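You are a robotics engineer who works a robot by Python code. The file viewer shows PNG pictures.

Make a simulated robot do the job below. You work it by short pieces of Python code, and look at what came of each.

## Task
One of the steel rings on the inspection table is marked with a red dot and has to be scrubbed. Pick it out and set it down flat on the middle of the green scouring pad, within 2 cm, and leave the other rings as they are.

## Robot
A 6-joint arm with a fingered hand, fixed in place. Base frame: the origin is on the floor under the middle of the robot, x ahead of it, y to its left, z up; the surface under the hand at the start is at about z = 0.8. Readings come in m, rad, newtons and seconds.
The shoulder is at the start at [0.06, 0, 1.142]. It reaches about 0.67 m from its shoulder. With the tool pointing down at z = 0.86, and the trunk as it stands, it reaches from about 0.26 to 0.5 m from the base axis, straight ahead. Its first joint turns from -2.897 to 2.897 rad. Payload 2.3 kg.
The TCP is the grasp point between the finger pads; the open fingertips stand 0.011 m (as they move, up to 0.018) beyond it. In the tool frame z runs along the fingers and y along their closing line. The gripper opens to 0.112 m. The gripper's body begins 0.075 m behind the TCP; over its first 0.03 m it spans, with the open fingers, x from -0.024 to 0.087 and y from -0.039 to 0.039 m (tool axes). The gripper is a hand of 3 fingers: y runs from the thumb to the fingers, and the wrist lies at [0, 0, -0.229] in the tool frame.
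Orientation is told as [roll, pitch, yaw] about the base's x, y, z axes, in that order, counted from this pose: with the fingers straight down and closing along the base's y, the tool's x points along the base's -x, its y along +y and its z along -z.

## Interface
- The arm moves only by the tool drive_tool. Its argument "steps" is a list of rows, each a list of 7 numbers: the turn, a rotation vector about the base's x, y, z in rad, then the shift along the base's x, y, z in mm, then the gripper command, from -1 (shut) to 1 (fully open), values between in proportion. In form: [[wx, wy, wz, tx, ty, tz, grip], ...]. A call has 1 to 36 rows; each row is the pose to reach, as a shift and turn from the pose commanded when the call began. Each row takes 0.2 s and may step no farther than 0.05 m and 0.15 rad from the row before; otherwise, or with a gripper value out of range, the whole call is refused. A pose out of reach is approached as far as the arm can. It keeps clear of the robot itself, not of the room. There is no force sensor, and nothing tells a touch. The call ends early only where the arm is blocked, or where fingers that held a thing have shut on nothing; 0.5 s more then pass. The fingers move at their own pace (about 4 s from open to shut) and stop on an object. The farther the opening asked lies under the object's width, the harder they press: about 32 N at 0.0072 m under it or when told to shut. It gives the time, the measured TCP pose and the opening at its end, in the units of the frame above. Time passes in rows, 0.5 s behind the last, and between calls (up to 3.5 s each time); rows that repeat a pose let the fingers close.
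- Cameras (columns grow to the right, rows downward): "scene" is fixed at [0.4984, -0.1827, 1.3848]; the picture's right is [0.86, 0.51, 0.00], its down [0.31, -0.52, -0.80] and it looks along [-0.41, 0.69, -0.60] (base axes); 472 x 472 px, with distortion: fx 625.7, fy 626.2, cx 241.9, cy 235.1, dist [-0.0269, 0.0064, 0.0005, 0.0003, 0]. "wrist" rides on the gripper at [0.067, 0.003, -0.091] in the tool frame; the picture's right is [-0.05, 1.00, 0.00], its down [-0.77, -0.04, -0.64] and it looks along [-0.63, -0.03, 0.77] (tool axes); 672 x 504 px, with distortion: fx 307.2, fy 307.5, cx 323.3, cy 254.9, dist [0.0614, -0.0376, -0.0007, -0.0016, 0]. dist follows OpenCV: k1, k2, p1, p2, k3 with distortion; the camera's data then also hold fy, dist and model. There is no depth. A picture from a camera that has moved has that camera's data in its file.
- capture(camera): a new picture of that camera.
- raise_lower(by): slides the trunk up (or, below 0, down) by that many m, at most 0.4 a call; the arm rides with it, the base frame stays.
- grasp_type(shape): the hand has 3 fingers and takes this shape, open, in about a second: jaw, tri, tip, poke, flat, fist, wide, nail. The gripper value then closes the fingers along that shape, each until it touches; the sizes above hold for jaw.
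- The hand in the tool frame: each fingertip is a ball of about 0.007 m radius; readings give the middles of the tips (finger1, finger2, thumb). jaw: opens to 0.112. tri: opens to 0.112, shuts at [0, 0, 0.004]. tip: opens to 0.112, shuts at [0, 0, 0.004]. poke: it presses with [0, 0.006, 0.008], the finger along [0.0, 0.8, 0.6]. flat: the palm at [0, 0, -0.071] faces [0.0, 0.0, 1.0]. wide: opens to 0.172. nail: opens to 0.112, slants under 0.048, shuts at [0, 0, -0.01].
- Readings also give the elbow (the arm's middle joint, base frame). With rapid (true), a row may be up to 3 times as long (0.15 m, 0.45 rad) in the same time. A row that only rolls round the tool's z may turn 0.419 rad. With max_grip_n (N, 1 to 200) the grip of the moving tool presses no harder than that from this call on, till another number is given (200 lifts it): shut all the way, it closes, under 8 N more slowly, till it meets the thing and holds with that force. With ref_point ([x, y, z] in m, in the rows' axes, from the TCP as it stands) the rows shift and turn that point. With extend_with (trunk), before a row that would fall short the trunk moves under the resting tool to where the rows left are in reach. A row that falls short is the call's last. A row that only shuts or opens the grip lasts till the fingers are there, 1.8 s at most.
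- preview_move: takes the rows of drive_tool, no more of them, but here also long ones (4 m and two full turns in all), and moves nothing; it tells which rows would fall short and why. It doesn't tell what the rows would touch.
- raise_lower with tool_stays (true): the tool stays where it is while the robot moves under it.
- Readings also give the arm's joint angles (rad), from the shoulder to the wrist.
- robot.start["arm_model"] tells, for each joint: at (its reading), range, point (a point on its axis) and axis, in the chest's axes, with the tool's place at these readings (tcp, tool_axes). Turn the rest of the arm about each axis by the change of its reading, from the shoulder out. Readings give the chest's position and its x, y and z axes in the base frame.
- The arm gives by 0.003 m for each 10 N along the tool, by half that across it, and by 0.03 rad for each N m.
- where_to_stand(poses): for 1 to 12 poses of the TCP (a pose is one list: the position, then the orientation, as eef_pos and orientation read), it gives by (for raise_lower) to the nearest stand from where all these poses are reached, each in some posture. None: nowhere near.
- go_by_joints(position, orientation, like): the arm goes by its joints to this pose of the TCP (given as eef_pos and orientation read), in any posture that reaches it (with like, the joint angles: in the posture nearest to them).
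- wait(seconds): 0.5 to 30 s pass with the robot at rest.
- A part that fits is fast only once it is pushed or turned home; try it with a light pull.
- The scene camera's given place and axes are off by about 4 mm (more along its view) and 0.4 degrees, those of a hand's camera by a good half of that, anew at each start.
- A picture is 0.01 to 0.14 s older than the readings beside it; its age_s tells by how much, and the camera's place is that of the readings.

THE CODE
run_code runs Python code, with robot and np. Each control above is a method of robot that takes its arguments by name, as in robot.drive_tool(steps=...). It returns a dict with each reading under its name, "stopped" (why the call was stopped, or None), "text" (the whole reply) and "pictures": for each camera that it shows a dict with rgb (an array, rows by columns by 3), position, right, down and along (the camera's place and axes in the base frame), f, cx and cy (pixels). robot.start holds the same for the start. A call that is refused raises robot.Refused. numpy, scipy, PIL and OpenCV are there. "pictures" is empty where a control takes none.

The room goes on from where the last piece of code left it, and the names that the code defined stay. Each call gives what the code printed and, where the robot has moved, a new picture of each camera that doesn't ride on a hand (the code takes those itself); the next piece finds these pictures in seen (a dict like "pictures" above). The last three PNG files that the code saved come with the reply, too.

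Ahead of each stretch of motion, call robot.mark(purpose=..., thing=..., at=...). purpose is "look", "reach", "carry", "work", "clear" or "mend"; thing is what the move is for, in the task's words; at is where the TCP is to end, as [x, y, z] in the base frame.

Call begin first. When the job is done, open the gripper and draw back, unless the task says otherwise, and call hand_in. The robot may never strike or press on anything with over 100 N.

Request:
begin()

```text
The code runs in /workdir/runs/start0.
t: 0.0
eef_pos: [0.0588, 0.2963, 1.0815]
orientation: [-0.001, -0.003, 0.001]
grip_width: 0.112
shape: jaw
fingertips: [[0.0097, 0.0615, 0.0048], [-0.0101, 0.0621, 0.0056], [0.0005, -0.0628, 0.004]]
joint angles: [-1.571, 0.25, 0.0, 1.679, -0.412, 1.435, -0.412]
elbow: [0.061, 0.0878, 1.3551]
trunk travel left (down, up): [-0.497, 0.093]
chest position: [-0.0015, 0.0033, 1.1409]
chest axes: [[1.0, 0.0004, 0.0012], [-0.0004, 1.0, -0.002], [-0.0012, 0.002, 1.0]]
at 0 s; pictures: scene
```

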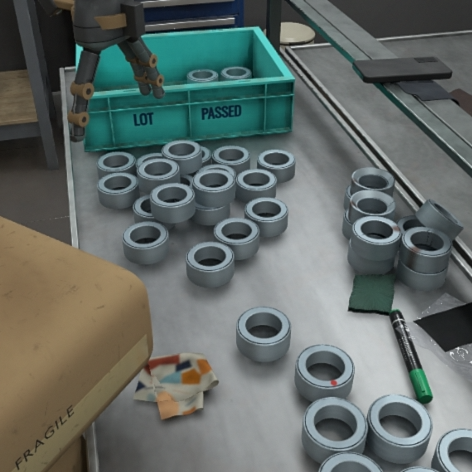

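```python
from PIL import Image
import cv2
print({k:v for k,v in robot.start.items() if k not in('pictures',)})
s=robot.capture(camera='scene')['pictures']['scene']
w=robot.capture(camera='wrist')['pictures']['wrist']
print({k:v for k,v in s.items() if k!='rgb'})
print({k:v for k,v in w.items() if k!='rgb'})
Image.fromarray(s['rgb']).resize((1416,1416),Image.LANCZOS).save('s.png')
Image.fromarray(s['rgb'][220:472,220:472]).resize((1260,1260),Image.BICUBIC).save('s2.png')
Image.fromarray(w['rgb']).resize((1344,1008),Image.LANCZOS).save('w.png')
```

```text
{'stopped': None, 'text': 't: 0.0\neef_pos: [0.0588, 0.2963, 1.0815]\norientation: [-0.001, -0.003, 0.001]\ngrip_width: 0.112\nshape: jaw\nfingertips: [[0.0097, 0.0615, 0.0048], [-0.0101, 0.0621, 0.0056], [0.0005, -0.0628, 0.004]]\njoint angles: [-1.571, 0.25, 0.0, 1.679, -0.412, 1.435, -0.412]\nelbow: [0.061, 0.0878, 1.3551]\ntrunk travel left (down, up): [-0.497, 0.093]\nchest position: [-0.0015, 0.0033, 1.1409]\nchest axes: [[1.0, 0.0004, 0.0012], [-0.0004, 1.0, -0.002], [-0.0012, 0.002, 1.0]]', 't': 0.0, 'eef_pos': [0.0588, 0.2963, 1.0815], 'orientation': [-0.001, -0.003, 0.001], 'grip_width': 0.112, 'shape': 'jaw', 'fingertips': [[0.0097, 0.0615, 0.0048], [-0.0101, 0.0621, 0.0056], [0.0005, -0.0628, 0.004]], 'joint angles': [-1.571, 0.25, 0.0, 1.679, -0.412, 1.435, -0.412], 'elbow': [0.061, 0.0878, 1.3551], 'trunk travel left (down, up)': [-0.497, 0.093], 'chest position': [-0.0015, 0.0033, 1.1409], 'chest axes': [[1.0, 0.0004, 0.0012], [-0.0004, 1.0, -0.002], [-0.0012, 0.002, 1.0]], 'arm_model': {'at': [-1.57167, 0.24958, 0.0, 1.67953, -0.41137, 1.43501, -0.4112], 'range': [[-2.86234, 2.86234], [-1.46608, 2.05949], [0.0, 0.0], [0.03491, 2.56563], [-2.86234, 2.86234], [-2.86234, 2.86234], [-3.00197, 3.00197]], 'point':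 [[0.0612, -0.002, -0.1412], [0.0614, -0.0023, 0.0], [0.0615, 0.0145, 0.0666], [0.0616, 0.0828, 0.2145], [0.0615, 0.1566, 0.219], [0.0614, 0.2912, 0.1689], [0.0613, 0.2914, 0.0989]], 'axis': [[-0.0012, 0.002, -1.0], [-1.0, -0.0008, 0.0012], [0.0, 0.0, 0.0], [-1.0, -0.0008, 0.0012], [-0.0012, 0.9372, -0.3488], [-0.7946, 0.3473, -0.498], [-0.0014, 0.003, -1.0]], 'slides': [False, False, False, False, False, False, False], 'tcp': [0.0611, 0.2919, -0.0598], 'tool_axes': [[-1.0, -0.0004, 0.0014], [-0.0004, 1.0, 0.003], [-0.0014, 0.003, -1.0]]}}
{'position': array([ 0.4984, -0.1827,  1.3848]), 'right': array([0.8594, 0.5113, 0.    ]), 'down': array([ 0.3071, -0.5161, -0.7996]), 'along': array([-0.4088,  0.6872, -0.6006]), 'f': 625.7, 'cx': 241.9, 'cy': 235.1, 'fy': 626.2, 'dist': array([-0.0269,  0.0064,  0.0005,  0.0003,  0.    ]), 'model': 'radial', 'age_s': 0.071}
{'position': array([-0.008 ,  0.2993,  1.1718]), 'right': array([0.0471, 0.9988, 0.    ]), 'down': array([ 0.7703, -0.0363,  0.6366]), 'along': array([ 0.6359, -0.03  , -0.7712]), 'f': 307.2, 'cx': 323.3, 'cy': 254.9, 'fy': 307.5, 'dist': array([ 0.0614, -0.0376, -0.0007, -0.0016,  0.    ]), 'model': 'radial', 'age_s': 0.031}
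at 0 s; pictures: s.png, s2.png, w.png
```

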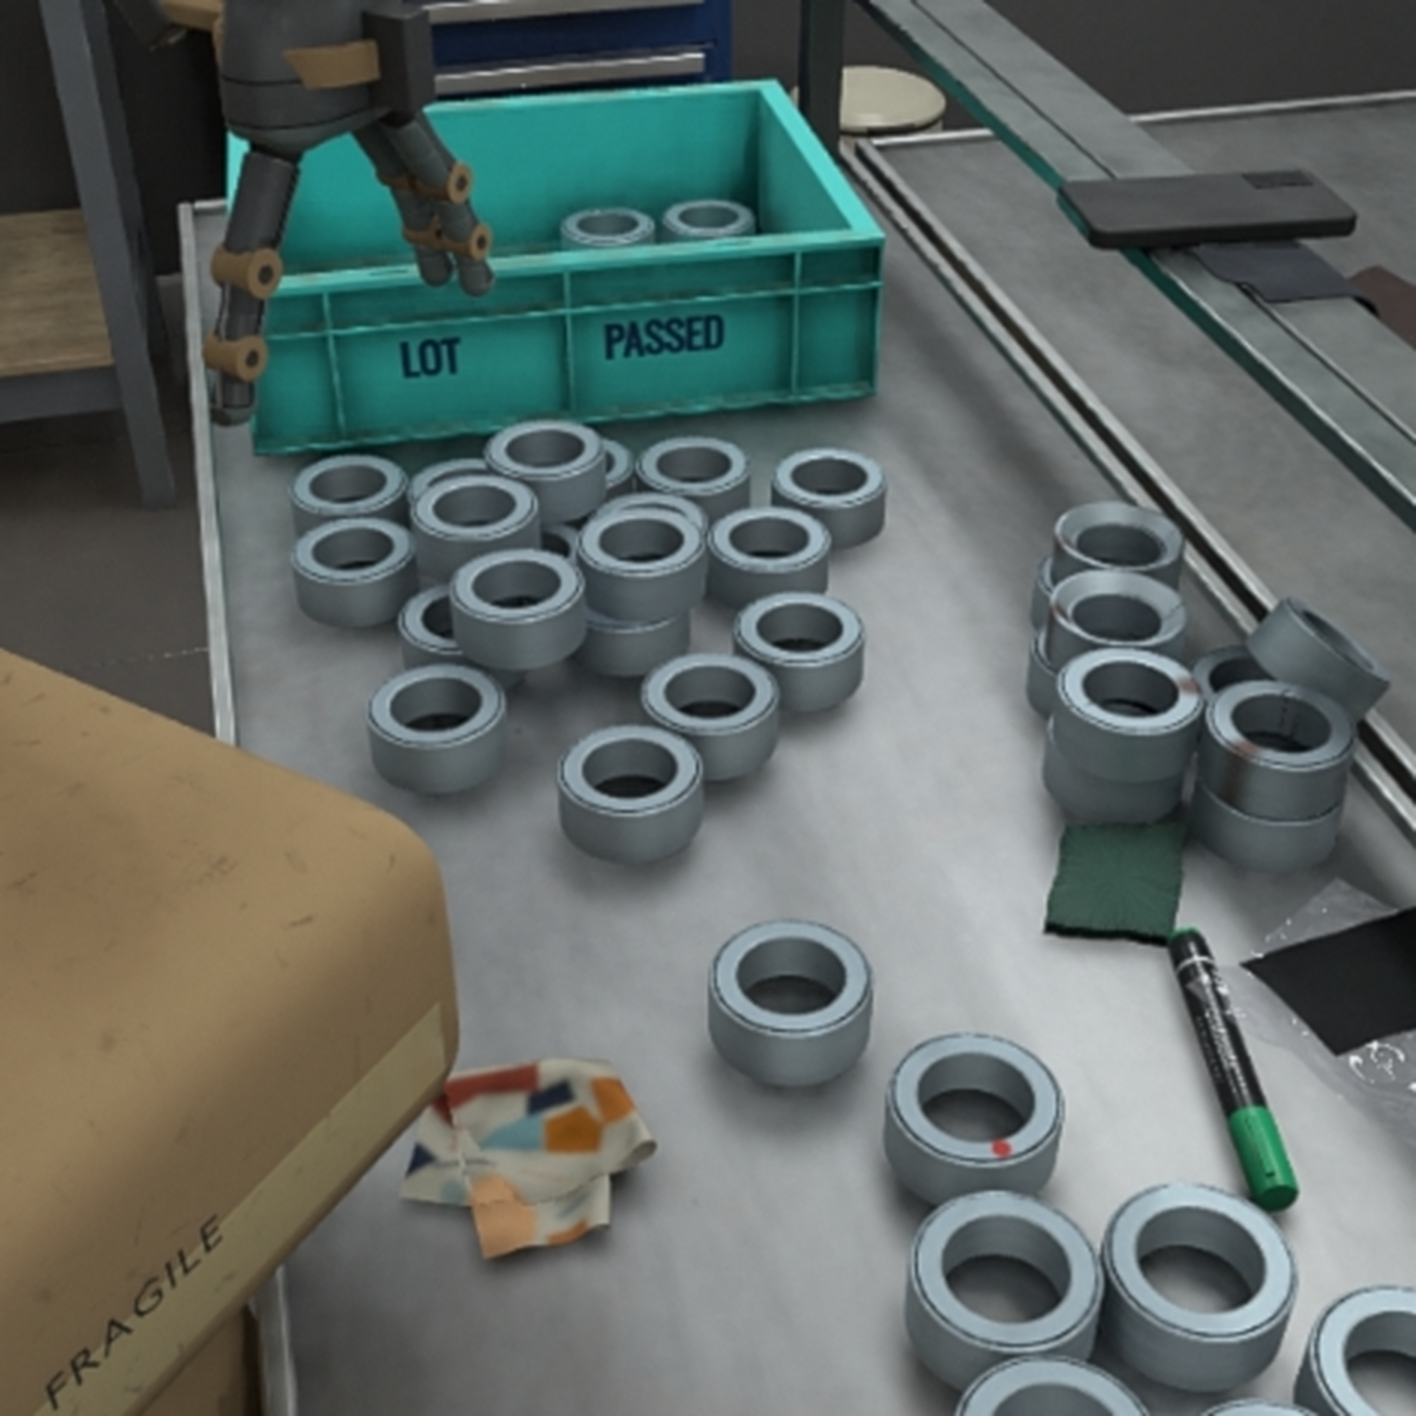

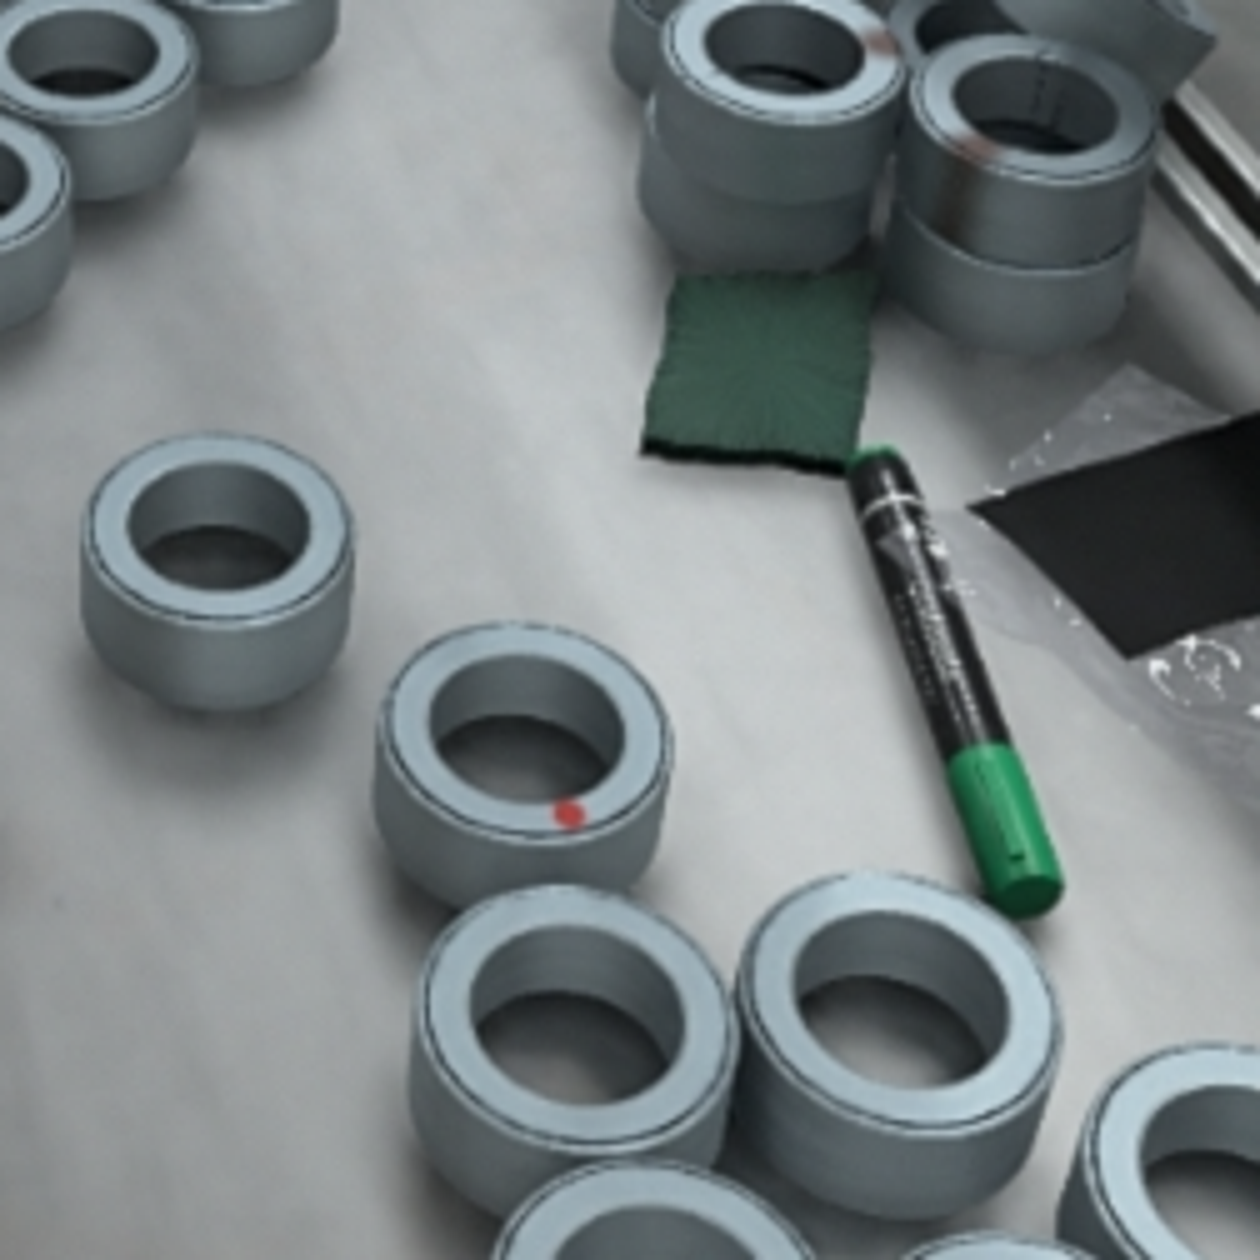

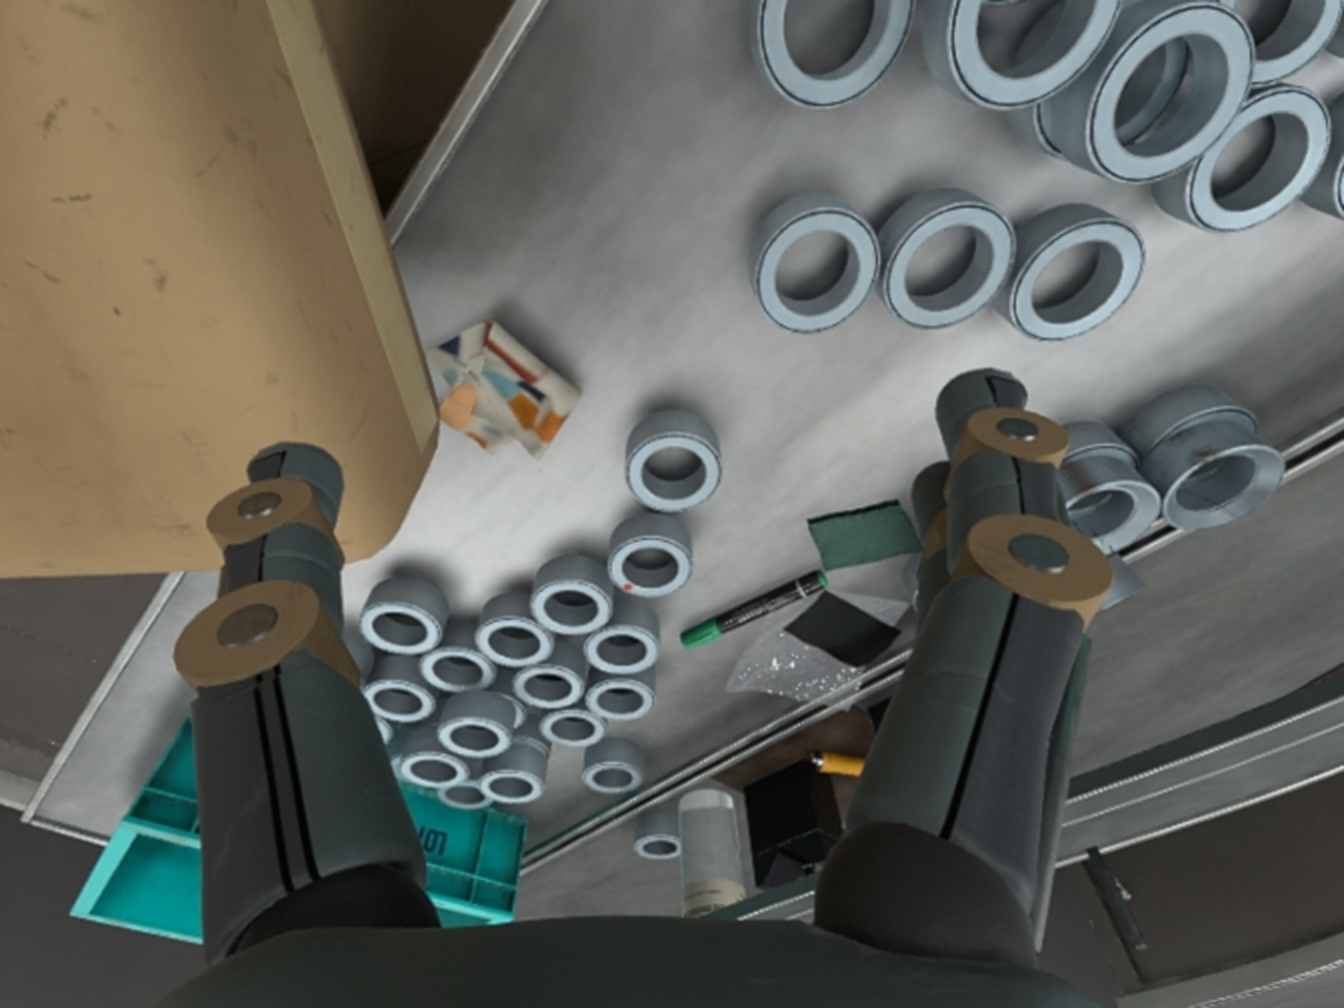

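```python
def Kof(c): return np.array([[c['f'],0,c['cx']],[0,c.get('fy',c['f']),c['cy']],[0,0,1]])
def Rof(c): return np.array([c['right'],c['down'],c['along']])
def ray(c,u,v):
    p=cv2.undistortPoints(np.array([[[u,v]]],float),Kof(c),np.array(c['dist'],float))[0,0]
    d=Rof(c).T@np.array([p[0],p[1],1]); return np.array(c['position']),d/np.linalg.norm(d)
def onz(c,u,v,z):
    o,d=ray(c,u,v); return o+d*(z-o[2])/d[2]
def proj(c,P):
    P=np.atleast_2d(P).astype(float)
    Q=(P-c['position'])@Rof(c).T
    return cv2.projectPoints(Q,np.zeros(3),np.zeros(3),Kof(c),np.array(c['dist'],float))[0][:,0]
def tri(obs):
    A=np.zeros((3,3));b=np.zeros(3);rs=[]
    for c,u,v in obs:
        o,d=ray(c,u,v);M=np.eye(3)-np.outer(d,d);A+=M;b+=M@o;rs.append((o,M))
    P=np.linalg.solve(A,b); return P,[np.linalg.norm(M@(P-o)) for o,M in rs]
def crop(c,x0,y0,x1,y1,k,name):
    Image.fromarray(c['rgb'][y0:y1,x0:x1]).resize(((x1-x0)*k,(y1-y0)*k),Image.BICUBIC).save(name)
def red(c,box):
    x0,y0,x1,y1=box
    a=c['rgb'][y0:y1,x0:x1].astype(float);m=np.clip(a[...,0]-(a[...,1]+a[...,2])/2-10,0,None)
    ys,xs=np.mgrid[y0:y1,x0:x1];return (m*xs).sum()/m.sum(),(m*ys).sum()/m.sum()
rs_=red(s,(325,375,343,392)); rw=red(w,(308,288,320,299))
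print(rs_,rw,tri([(s,*rs_),(w,*rw)]))
print('ring',tri([(s,324.9,365.1),(w,324.7,282.2)]))
print('ring2',tri([(s,263.2,324.7),(w,336.5,234.6)]))
crop(w,270,190,480,350,6,'w2.png')
crop(s,330,250,420,330,14,'s2.png')
```

```text
(np.float64(333.32166301969363), np.float64(382.3353391684902)) (np.float64(313.38492063492066), np.float64(293.031746031746)) (array([0.35063887, 0.26650594, 0.83155555]), [np.float64(3.589029525491932e-05), np.float64(3.589029525487848e-05)])
ring (array([0.3307657 , 0.28610226, 0.82888045]), [np.float64(0.0007782643356915484), np.float64(0.0007782643356915354)])
ring2 (array([0.23833296, 0.30583542, 0.8307693 ]), [np.float64(0.00015448022192630353), np.float64(0.00015448022192646158)])
at 0 s; pictures: w2.png, s2.png
```

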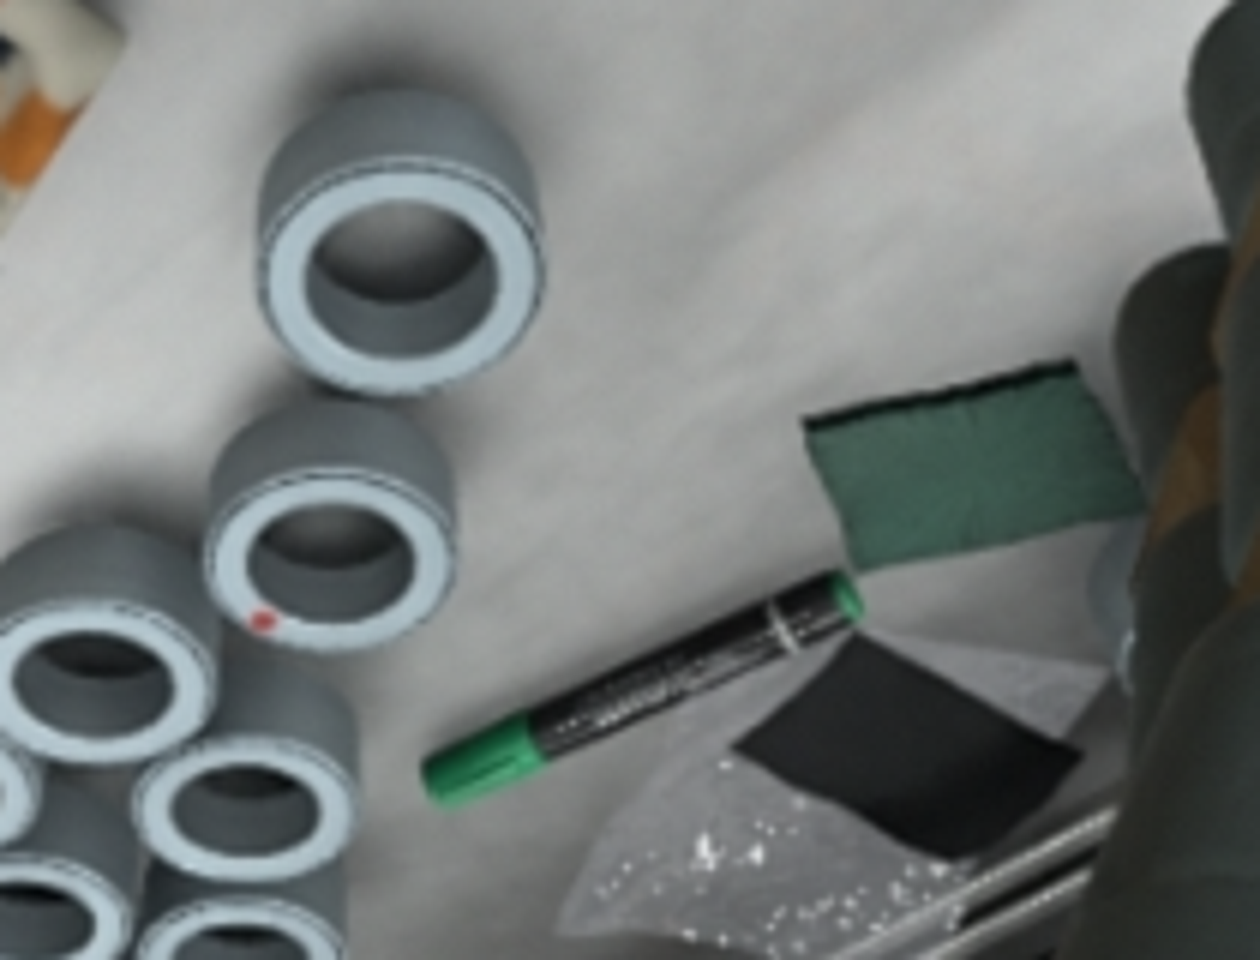

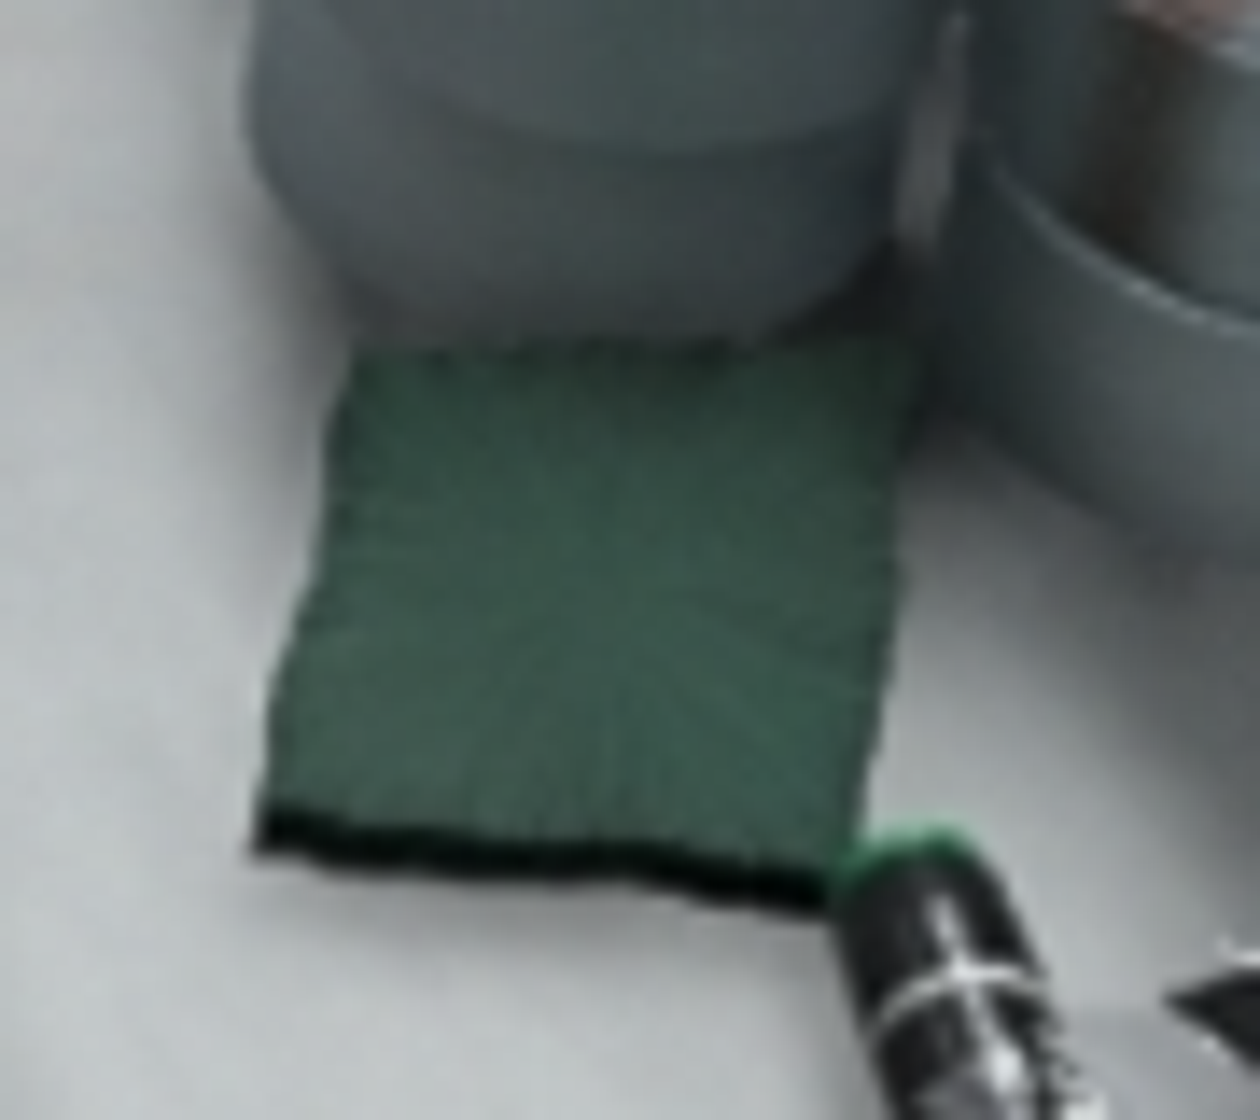

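```python
def S(u,v,x0=330,y0=250,k=14): return (s,x0+u/k-.5,y0+v/k-.5)
def W(u,v,x0=270,y0=190,k=6): return (w,x0+u/k-.5,y0+v/k-.5)
cs=[tri([S(265,805),W(805,432)]),tri([S(355,348),W(1078,372)]),tri([S(850,878),W(860,572)]),tri([S(250,856),W(803,415)])]
for c in cs: print(c)
for z in (0.8,0.805):
    C=np.array([onz(*S(*p),z) for p in [(265,805),(355,348),(922,340),(850,878)]]);print(C,C.mean(0))
def ortho(c,z,xr=(0.15,0.5),yr=(0.15,0.65),res=0.0005):
    xs=np.arange(xr[1],xr[0],-res);ys=np.arange(yr[1],yr[0],-res)
    X,Y=np.meshgrid(xs,ys,indexing='ij')
    uv=proj(c,np.stack([X.ravel(),Y.ravel(),np.full(X.size,z)],1)).reshape(*X.shape,2).astype(np.float32)
    im=cv2.remap(np.ascontiguousarray(c['rgb']),uv[...,0],uv[...,1],cv2.INTER_CUBIC)
    for x in np.arange(np.ceil(xr[0]/.05)*.05,xr[1],.05):
        r=int((xr[1]-x)/res);cv2.line(im,(0,r),(im.shape[1],r),(255,255,0),1);cv2.putText(im,'x%.2f'%x,(2,r-2),0,.45,(255,0,0),1)
    for y in np.arange(np.ceil(yr[0]/.05)*.05,yr[1],.05):
        r=int((yr[1]-y)/res);cv2.line(im,(r,0),(r,im.shape[0]),(255,255,0),1);cv2.putText(im,'y%.2f'%y,(r+2,12),0,.45,(255,0,0),1)
    return im
Image.fromarray(np.vstack([ortho(s,0.83),ortho(w,0.83)])).save('o1.png')
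Image.fromarray(np.vstack([ortho(s,0.8),ortho(w,0.8)])).save('o2.png')
Image.fromarray(np.vstack([ortho(s,0.862),ortho(w,0.862)])).save('o3.png')
```

```text
(array([0.30985052, 0.4095783 , 0.81030672]), [np.float64(0.0007097502890975164), np.float64(0.0007097502890974571)])
(array([0.29196398, 0.4743571 , 0.81166972]), [np.float64(0.0007238544021167166), np.float64(0.0007238544021166655)])
(array([0.3612192 , 0.42995024, 0.80997558]), [np.float64(0.00016272139899774752), np.float64(0.0001627213989973884)])
(array([0.30931539, 0.40993316, 0.80361458]), [np.float64(0.00017948181924376194), np.float64(0.00017948181924361088)])
[[0.3066346  0.42114063 0.8       ]
 [0.28786823 0.48877336 0.8       ]
 [0.33760241 0.5197858  0.8       ]
 [0.35880084 0.44035885 0.8       ]] [0.32272652 0.46751466 0.8       ]
[[0.30827418 0.41597784 0.805     ]
 [0.28966826 0.4830323  0.805     ]
 [0.33897722 0.51377959 0.805     ]
 [0.35999441 0.43503174 0.805     ]] [0.32422852 0.46195537 0.805     ]
at 0 s; pictures: o1.png, o2.png, o3.png
```

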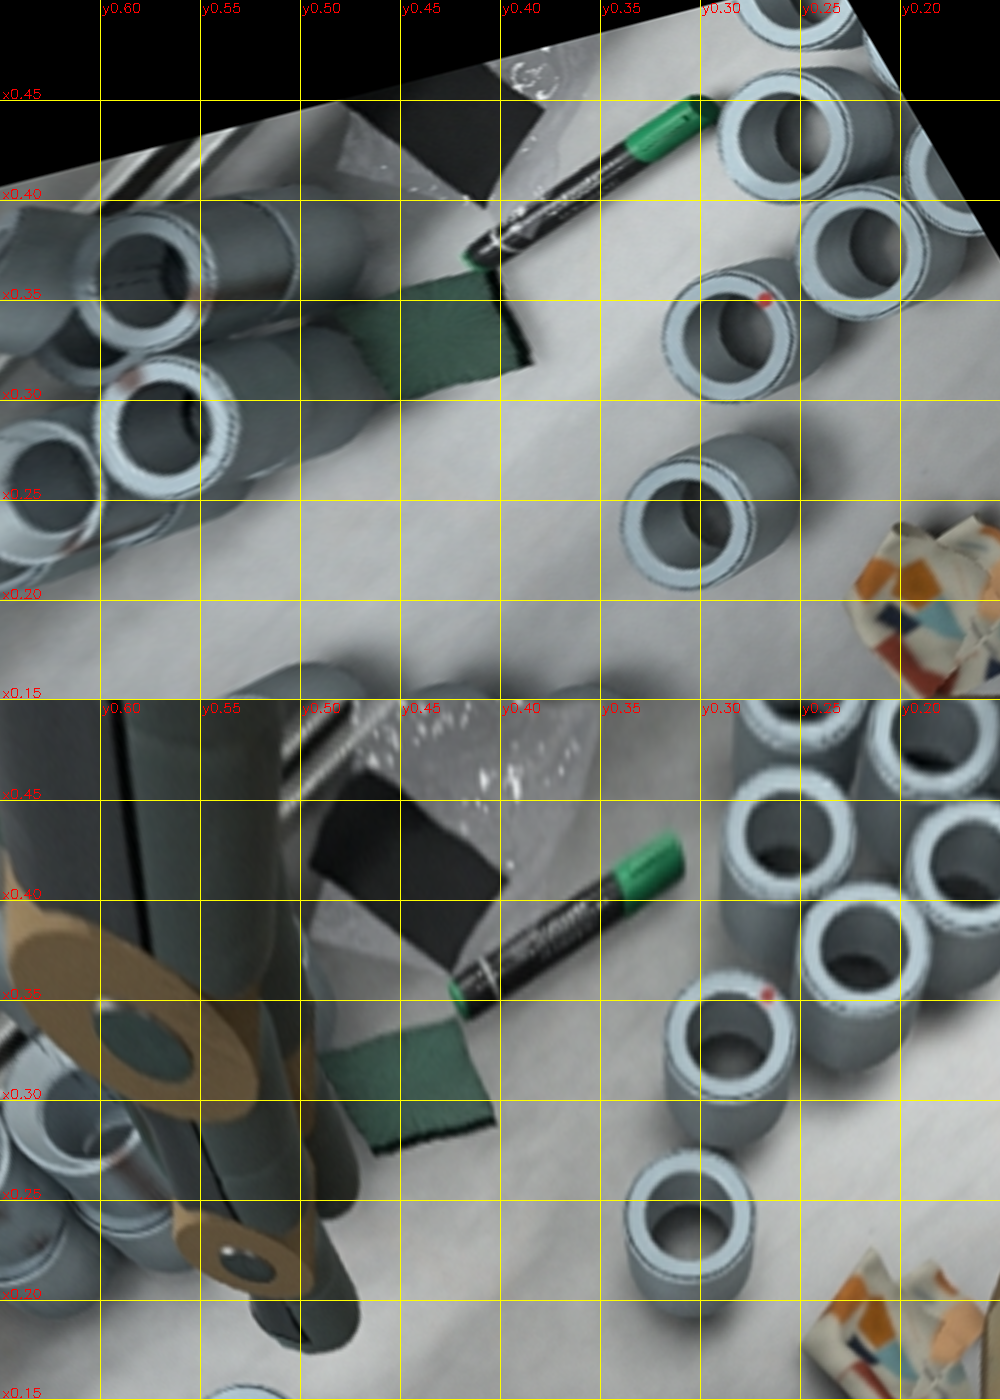

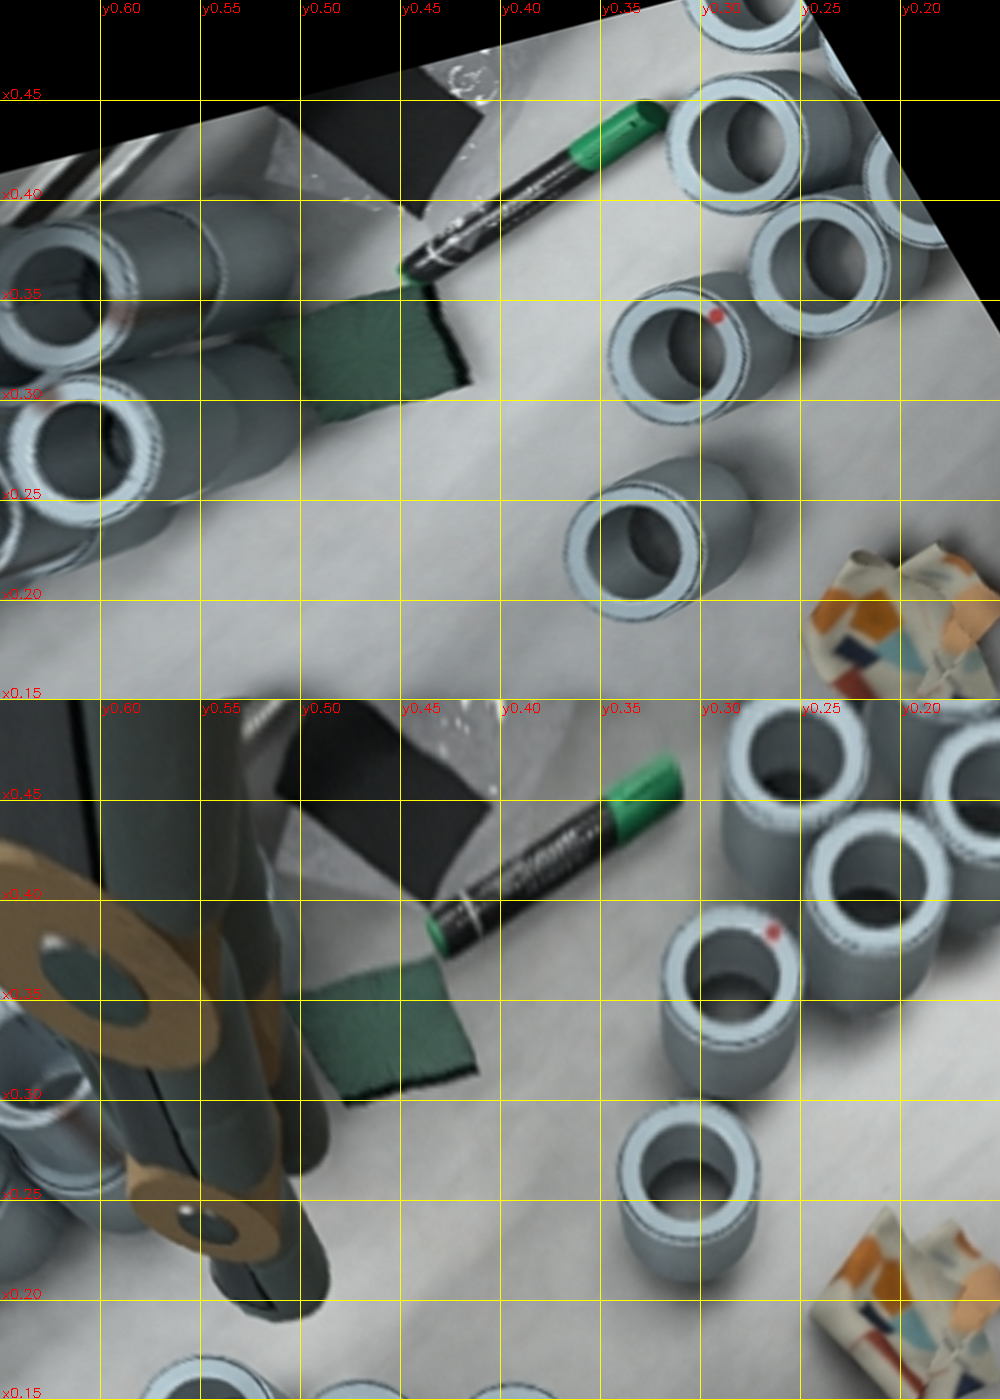

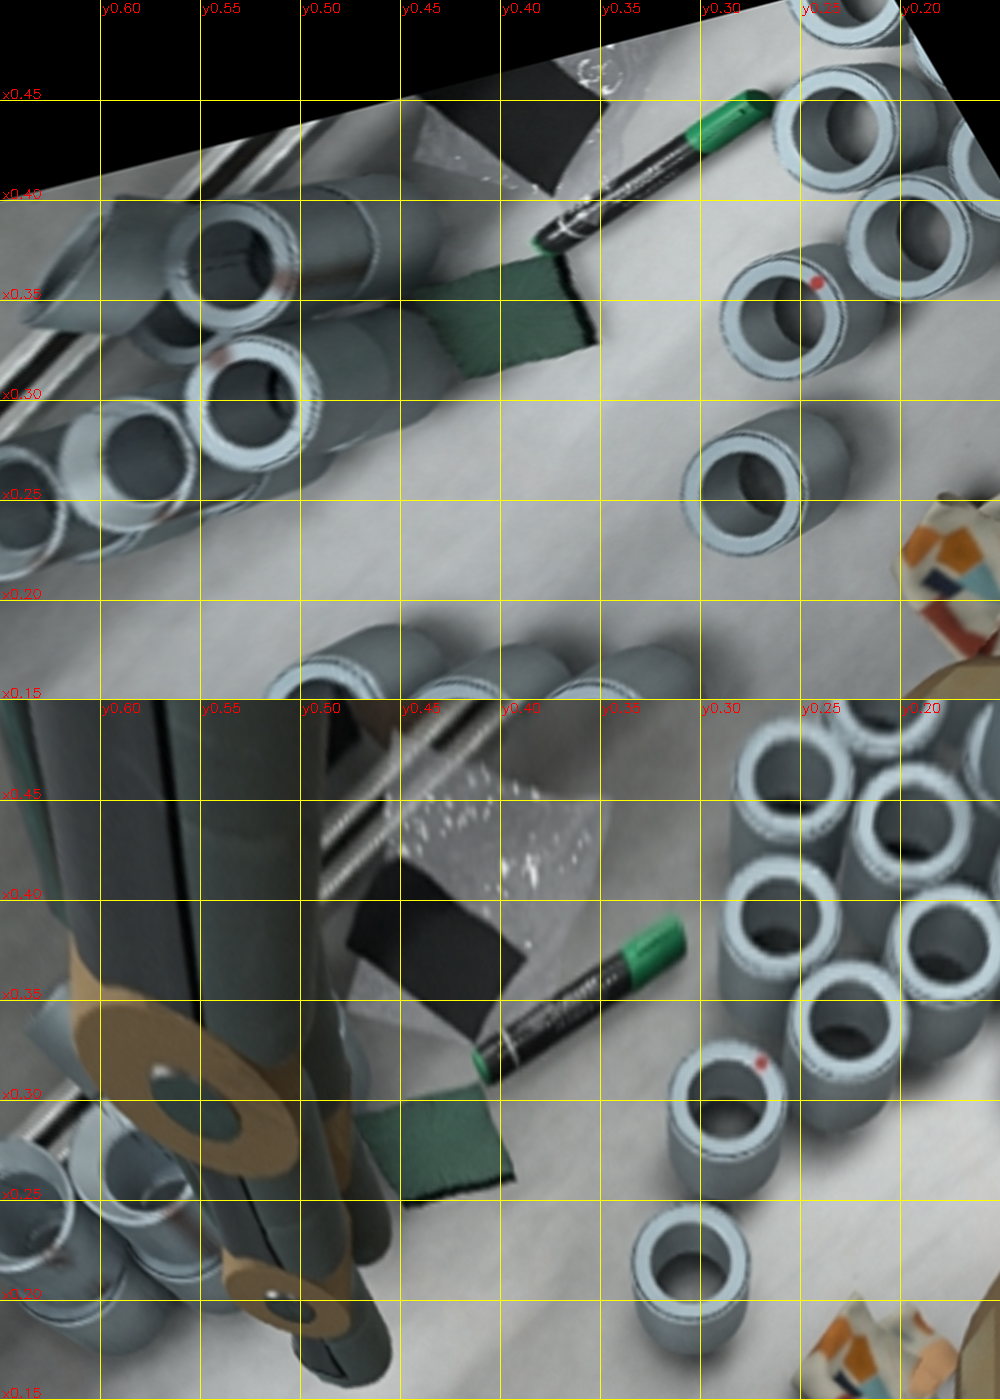

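```python
from scipy.spatial.transform import Rotation as Rot, Slerp
R0=np.diag([-1.,1,-1])
def Rm(o): return Rot.from_euler('xyz',o).as_matrix()@R0
print('marker end',tri([S(905,880),W(848,597)]))
print('marker cap',tri([(s,220+1028/5-.5,220+893/5-.5),W(432,783)]))
print('black corner',tri([S(1165,998),W(853,632)]))
print('black corner2',tri([(s,220+1128/5-.5,220+660/5-.5),W(731,748)]))
print('box corner',tri([(s,443/3,1003/3),(w,420/2,455/2)]),tri([(s,447/3,1065/3),(w,437/2,420/2)]))
d=np.radians
for th,yaw in [(0,-90),(25,-90),(30,-90),(35,-90),(40,-90),(30,-100),(35,-95),(35,-100)]:
    r=robot.where_to_stand(poses=[[0.326,0.449,0.833,0,d(th),d(yaw)]])
    print(th,yaw,r['text'])
```

```text
marker end (array([0.36670621, 0.42679466, 0.81452498]), [np.float64(0.00033578709071766725), np.float64(0.0003357870907175226)])
marker cap (array([0.44428011, 0.31210575, 0.81338918]), [np.float64(0.0010227793728919956), np.float64(0.0010227793728920583)])
black corner (array([0.39091226, 0.43351451, 0.80546187]), [np.float64(0.0005431783458832735), np.float64(0.0005431783458831665)])
black corner2 (array([0.44279691, 0.40371478, 0.80389065]), [np.float64(0.0004634034614207023), np.float64(0.0004634034614207648)])
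box corner (array([0.17244809, 0.17005111, 0.89987953]), [np.float64(0.0007842974639888182), np.float64(0.0007842974639888543)]) (array([0.1708545 , 0.1703497 , 0.86666002]), [np.float64(0.0012727943772000668), np.float64(0.0012727943772000263)])
0 -90 by: None
25 -90 by: None
30 -90 by: None
35 -90 by: -0.1
40 -90 by: -0.1
30 -100 by: -0.1
35 -95 by: -0.1
35 -100 by: -0.1
at 0 s; pictures: scene
```

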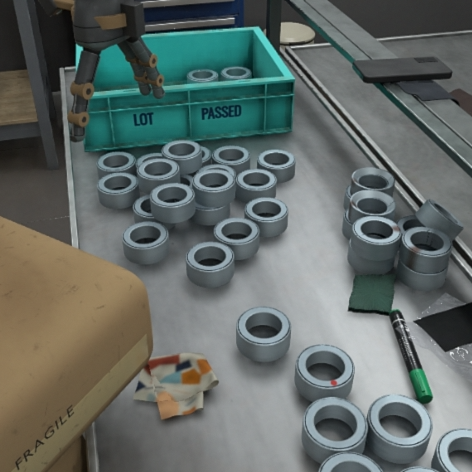

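```python
for p in [(62,70),(75,240),(90,440)]: print('table edge',onz(s,*p,0.805))
am=robot.start['arm_model']
cp=np.array(robot.start['chest position']);cA=np.array(robot.start['chest axes']).T
def fk(q):
    R=np.eye(3);t=np.zeros(3);pts=[]
    for i in range(7):
        a=np.array(am['axis'][i]);p=np.array(am['point'][i]);pts.append(cp+cA@(R@p+t))
        if np.linalg.norm(a)<.5: continue
        Ri=Rot.from_rotvec(a/np.linalg.norm(a)*(q[i]-am['at'][i])).as_matrix()
        t=R@(p-Ri@p)+t;R=R@Ri
    return cp+cA@(R@np.array(am['tcp'])+t), cA@R@np.array(am['tool_axes']).T,np.array(pts)
from scipy.optimize import least_squares
def ik(P,R,q0):
    idx=[0,1,3,4,5,6];rg=np.array(am['range'])[idx]
    def f(x):
        q=np.zeros(7);q[idx]=x;p,r,_=fk(q)
        return np.r_[p-P,0.2*Rot.from_matrix(r@R.T).as_rotvec()]
    o=least_squares(f,np.clip(np.array(q0)[idx],rg[:,0]+1e-6,rg[:,1]-1e-6),bounds=(rg[:,0],rg[:,1]));q=np.zeros(7);q[idx]=o.x
    return q,np.linalg.norm(o.fun)
np.set_printoptions(precision=4,suppress=True)
P0=np.array(robot.start['eef_pos']);Rs=Rm(robot.start['orientation'])
def row(P,R,g,Pc,Rc): return list(Rot.from_matrix(R@Rc.T).as_rotvec())+list((np.array(P)-Pc)*1000)+[g]
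for th,yaw in [(35,-90),(40,-90),(45,-90),(35,-100),(40,-100),(30,-110),(35,-110)]:
    Rp=Rm([0,d(th),d(-60)]);Rq=Rm([0,d(th),d(yaw)])
    wps=[([0.331,0.286,0.89],Rp),([0.331,0.28,0.825],Rp),([0.331,0.28,0.88],Rp),([0.326,0.449,0.86],Rq),([0.326,0.449,0.833],Rq)]
    q=np.array(am['at'])
    print('==',th,yaw)
    for P,R in wps:
        q,e=ik(np.array(P),R,q);print(q,round(e,4))
    print(robot.preview_move(steps=[row(P,R,0.5,P0,Rs) for P,R in wps])['text'])
    print(robot.where_to_stand(poses=[[0.326,0.449,0.833,0,d(th),d(yaw)]])['text'])
```

```text
table edge [-0.60275646  0.82577244  0.805     ]
table edge [-0.1093823   0.33944462  0.805     ]
table edge [0.15084812 0.08125351 0.805     ]
== 35 -90
[-0.4705  1.1     0.      1.3319  0.5074  1.0828 -0.9108] 0.0
[-0.4563  1.3236  0.      1.2052  0.5799  1.0114 -0.9876] 0.0
[-0.4563  1.1234  0.      1.3394  0.5239  1.0649 -0.9412] 0.0
[-0.8719  1.3749  0.      0.8718  0.6294  0.6321  0.0925] 0.0
[-0.8719  1.4904  0.      0.7582  0.6321  0.6305  0.0903] 0.0
every row is in reach
fingertips at the last pose, as now bent (base frame): [[0.389, 0.459, 0.834], [0.389, 0.442, 0.823], [0.264, 0.45, 0.829]]
by: -0.1
== 40 -90
[-0.4288  1.1448  0.      1.3017  0.5557  1.1601 -1.0193] 0.0
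[-0.4143  1.3776  0.      1.1495  0.6082  1.107  -1.0851] 0.0
[-0.4143  1.1701  0.      1.3045  0.567   1.1467 -1.048 ] 0.0
[-0.8465  1.3516  0.      0.9934  0.964   0.5738 -0.2288] 0.0
[-0.8464  1.4637  0.      0.888   0.9762  0.5704 -0.2406] 0.0
every row is in reach
fingertips at the last pose, as now bent (base frame): [[0.389, 0.459, 0.835], [0.389, 0.443, 0.822], [0.264, 0.45, 0.829]]
by: -0.1
== 45 -90
[-0.3903  1.1977  0.      1.2598  0.5875  1.2469 -1.1151] 0.0
[-0.3756  1.4419  0.      1.076   0.6188  1.2123 -1.1661] 0.0
[-0.3756  1.2249  0.      1.2576  0.5936  1.2377 -1.1413] 0.0
[-0.8215  1.351   0.      1.0758  1.2708  0.5894 -0.5617] 0.0
[-0.8215  1.4638  0.      0.9691  1.282   0.5883 -0.5739] 0.0
every row is in reach
fingertips at the last pose, as now bent (base frame): [[0.389, 0.458, 0.836], [0.389, 0.444, 0.822], [0.264, 0.451, 0.83]]
by: -0.1
== 35 -100
[-0.4705  1.1     0.      1.3319  0.5074  1.0828 -0.9108] 0.0
[-0.4563  1.3236  0.      1.2052  0.5799  1.0114 -0.9876] 0.0
[-0.4563  1.1234  0.      1.3394  0.5239  1.0649 -0.9412] 0.0
[-0.9185  1.3022  0.      1.038   0.7393  0.4166  0.253 ] 0.0
[-0.9185  1.4075  0.      0.9492  0.7761  0.4042  0.2204] 0.0
every row is in reach
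fingertips at the last pose, as now bent (base frame): [[0.39, 0.448, 0.834], [0.387, 0.432, 0.823], [0.265, 0.461, 0.829]]
by: -0.1
== 40 -100
[-0.4288  1.1448  0.      1.3017  0.5557  1.1601 -1.0193] 0.0
[-0.4143  1.3776  0.      1.1495  0.6082  1.107  -1.0851] 0.0
[-0.4143  1.1701  0.      1.3045  0.567   1.1467 -1.048 ] 0.0
[-0.8996  1.283   0.      1.1569  1.2755  0.3674 -0.2729] 0.0
[-0.8996  1.3884  0.      1.0692  1.33    0.3638 -0.3283] 0.0
every row is in reach
fingertips at the last pose, as now bent (base frame): [[0.39, 0.448, 0.835], [0.387, 0.433, 0.822], [0.265, 0.461, 0.829]]
by: -0.1
== 30 -110
[-0.5151  1.0635  0.      1.3509  0.4404  1.0174 -0.7892] 0.0
[-0.5011  1.2794  0.      1.2451  0.53    0.9275 -0.8718] 0.0
[-0.5011  1.085   0.      1.3628  0.4616  0.9945 -0.8203] 0.0
[-0.9826  1.3073  0.      0.9657  0.218   0.4347  0.9464] 0.0
[-0.9826  1.4115  0.      0.8785  0.2373  0.4161  0.9357] 0.0
every row is in reach
fingertips at the last pose, as now bent (base frame): [[0.389, 0.437, 0.833], [0.383, 0.421, 0.823], [0.268, 0.471, 0.829]]
by: -0.1
== 35 -110
[-0.4705  1.1     0.      1.3319  0.5074  1.0828 -0.9108] 0.0
[-0.4563  1.3236  0.      1.2052  0.5799  1.0114 -0.9876] 0.0
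[-0.4563  1.1234  0.      1.3394  0.5239  1.0649 -0.9412] 0.0
[-0.9724  1.2637  0.      1.1283  0.691   0.2409  0.5644] 0.0
[-0.9724  1.3661  0.      1.0477  0.7715  0.2231  0.4913] 0.0
every row is in reach
fingertips at the last pose, as now bent (base frame): [[0.389, 0.437, 0.834], [0.383, 0.422, 0.823], [0.268, 0.472, 0.829]]
by: -0.1
at 0 s; pictures: scene
```

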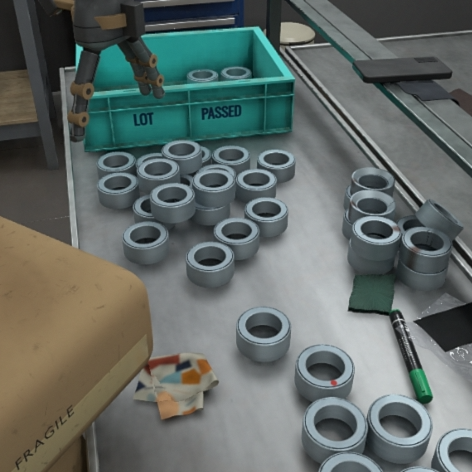

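```python
cmd={'P':P0.copy(),'R':Rs.copy(),'g':1.0}
def gv(wd): return 2*wd/0.112-1
def ease(t): return 0.5-0.5*np.cos(np.pi*np.clip(t,0,1))
def bez(pts,t):
    p=np.array(pts,float)
    while len(p)>1: p=p[:-1]*(1-t)+p[1:]*t
    return p[0]
def plan(ctrl,R,g,n):
    sl=Slerp([0,1],Rot.from_matrix([cmd['R'],R]));out=[]
    for i in range(1,n+1):
        t=ease(i/n);out.append((bez([cmd['P']]+list(ctrl),t),sl(t).as_matrix(),cmd['g']+(g-cmd['g'])*t))
    return out
def rows(pl): return [[float(x) for x in row(P,R,g,cmd['P'],cmd['R'])] for P,R,g in pl]
def go(pl,**k):
    r=robot.drive_tool(steps=rows(pl),**k);cmd['P'],cmd['R'],cmd['g']=pl[-1];print(r['text']);return r
TH=d(35)
Rpick=Rm([0,TH,d(-65)])
pre=np.array([0.333,0.281,0.915])
pl=plan([[0.30,0.285,1.03],pre],Rpick,gv(0.088),16)
pv=robot.preview_move(steps=rows(pl))['text'];print(pv)
if pv.startswith('every row'):
    robot.mark(purpose='reach',thing='steel ring with the red dot',at=[0.333,0.281,0.825])
    r1=go(pl)
    w1=robot.capture(camera='wrist')['pictures']['wrist']
    Image.fromarray(w1['rgb']).resize((1344,1008),Image.LANCZOS).save('w.png')
```

```text
every row is in reach
fingertips at the last pose, as now bent (base frame): [[0.385, 0.316, 0.916], [0.392, 0.301, 0.905], [0.276, 0.255, 0.911]]
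t: 4.3
eef_pos: [0.3344, 0.2792, 0.9152]
orientation: [0.003, 0.61, -1.133]
grip_width: 0.0878
shape: jaw
fingertips: [[0.0105, 0.0513, 0.0039], [-0.0096, 0.0512, 0.0043], [-0.0004, -0.0514, 0.0033]]
joint angles: [-0.45, 0.977, 0.0, 1.463, 0.553, 1.04, -0.871]
elbow: [0.2443, 0.0893, 1.2458]
joints allow a turn about the tool's z of: [3.84, -2.094]
trunk travel left (down, up): [-0.497, 0.093]
chest position: [-0.0009, 0.0021, 1.143]
chest axes: [[1.0, 0.0, 0.0003], [0.0, 1.0, -0.0018], [-0.0003, 0.0018, 1.0]]
at 4 s; pictures: scene, w.png
```

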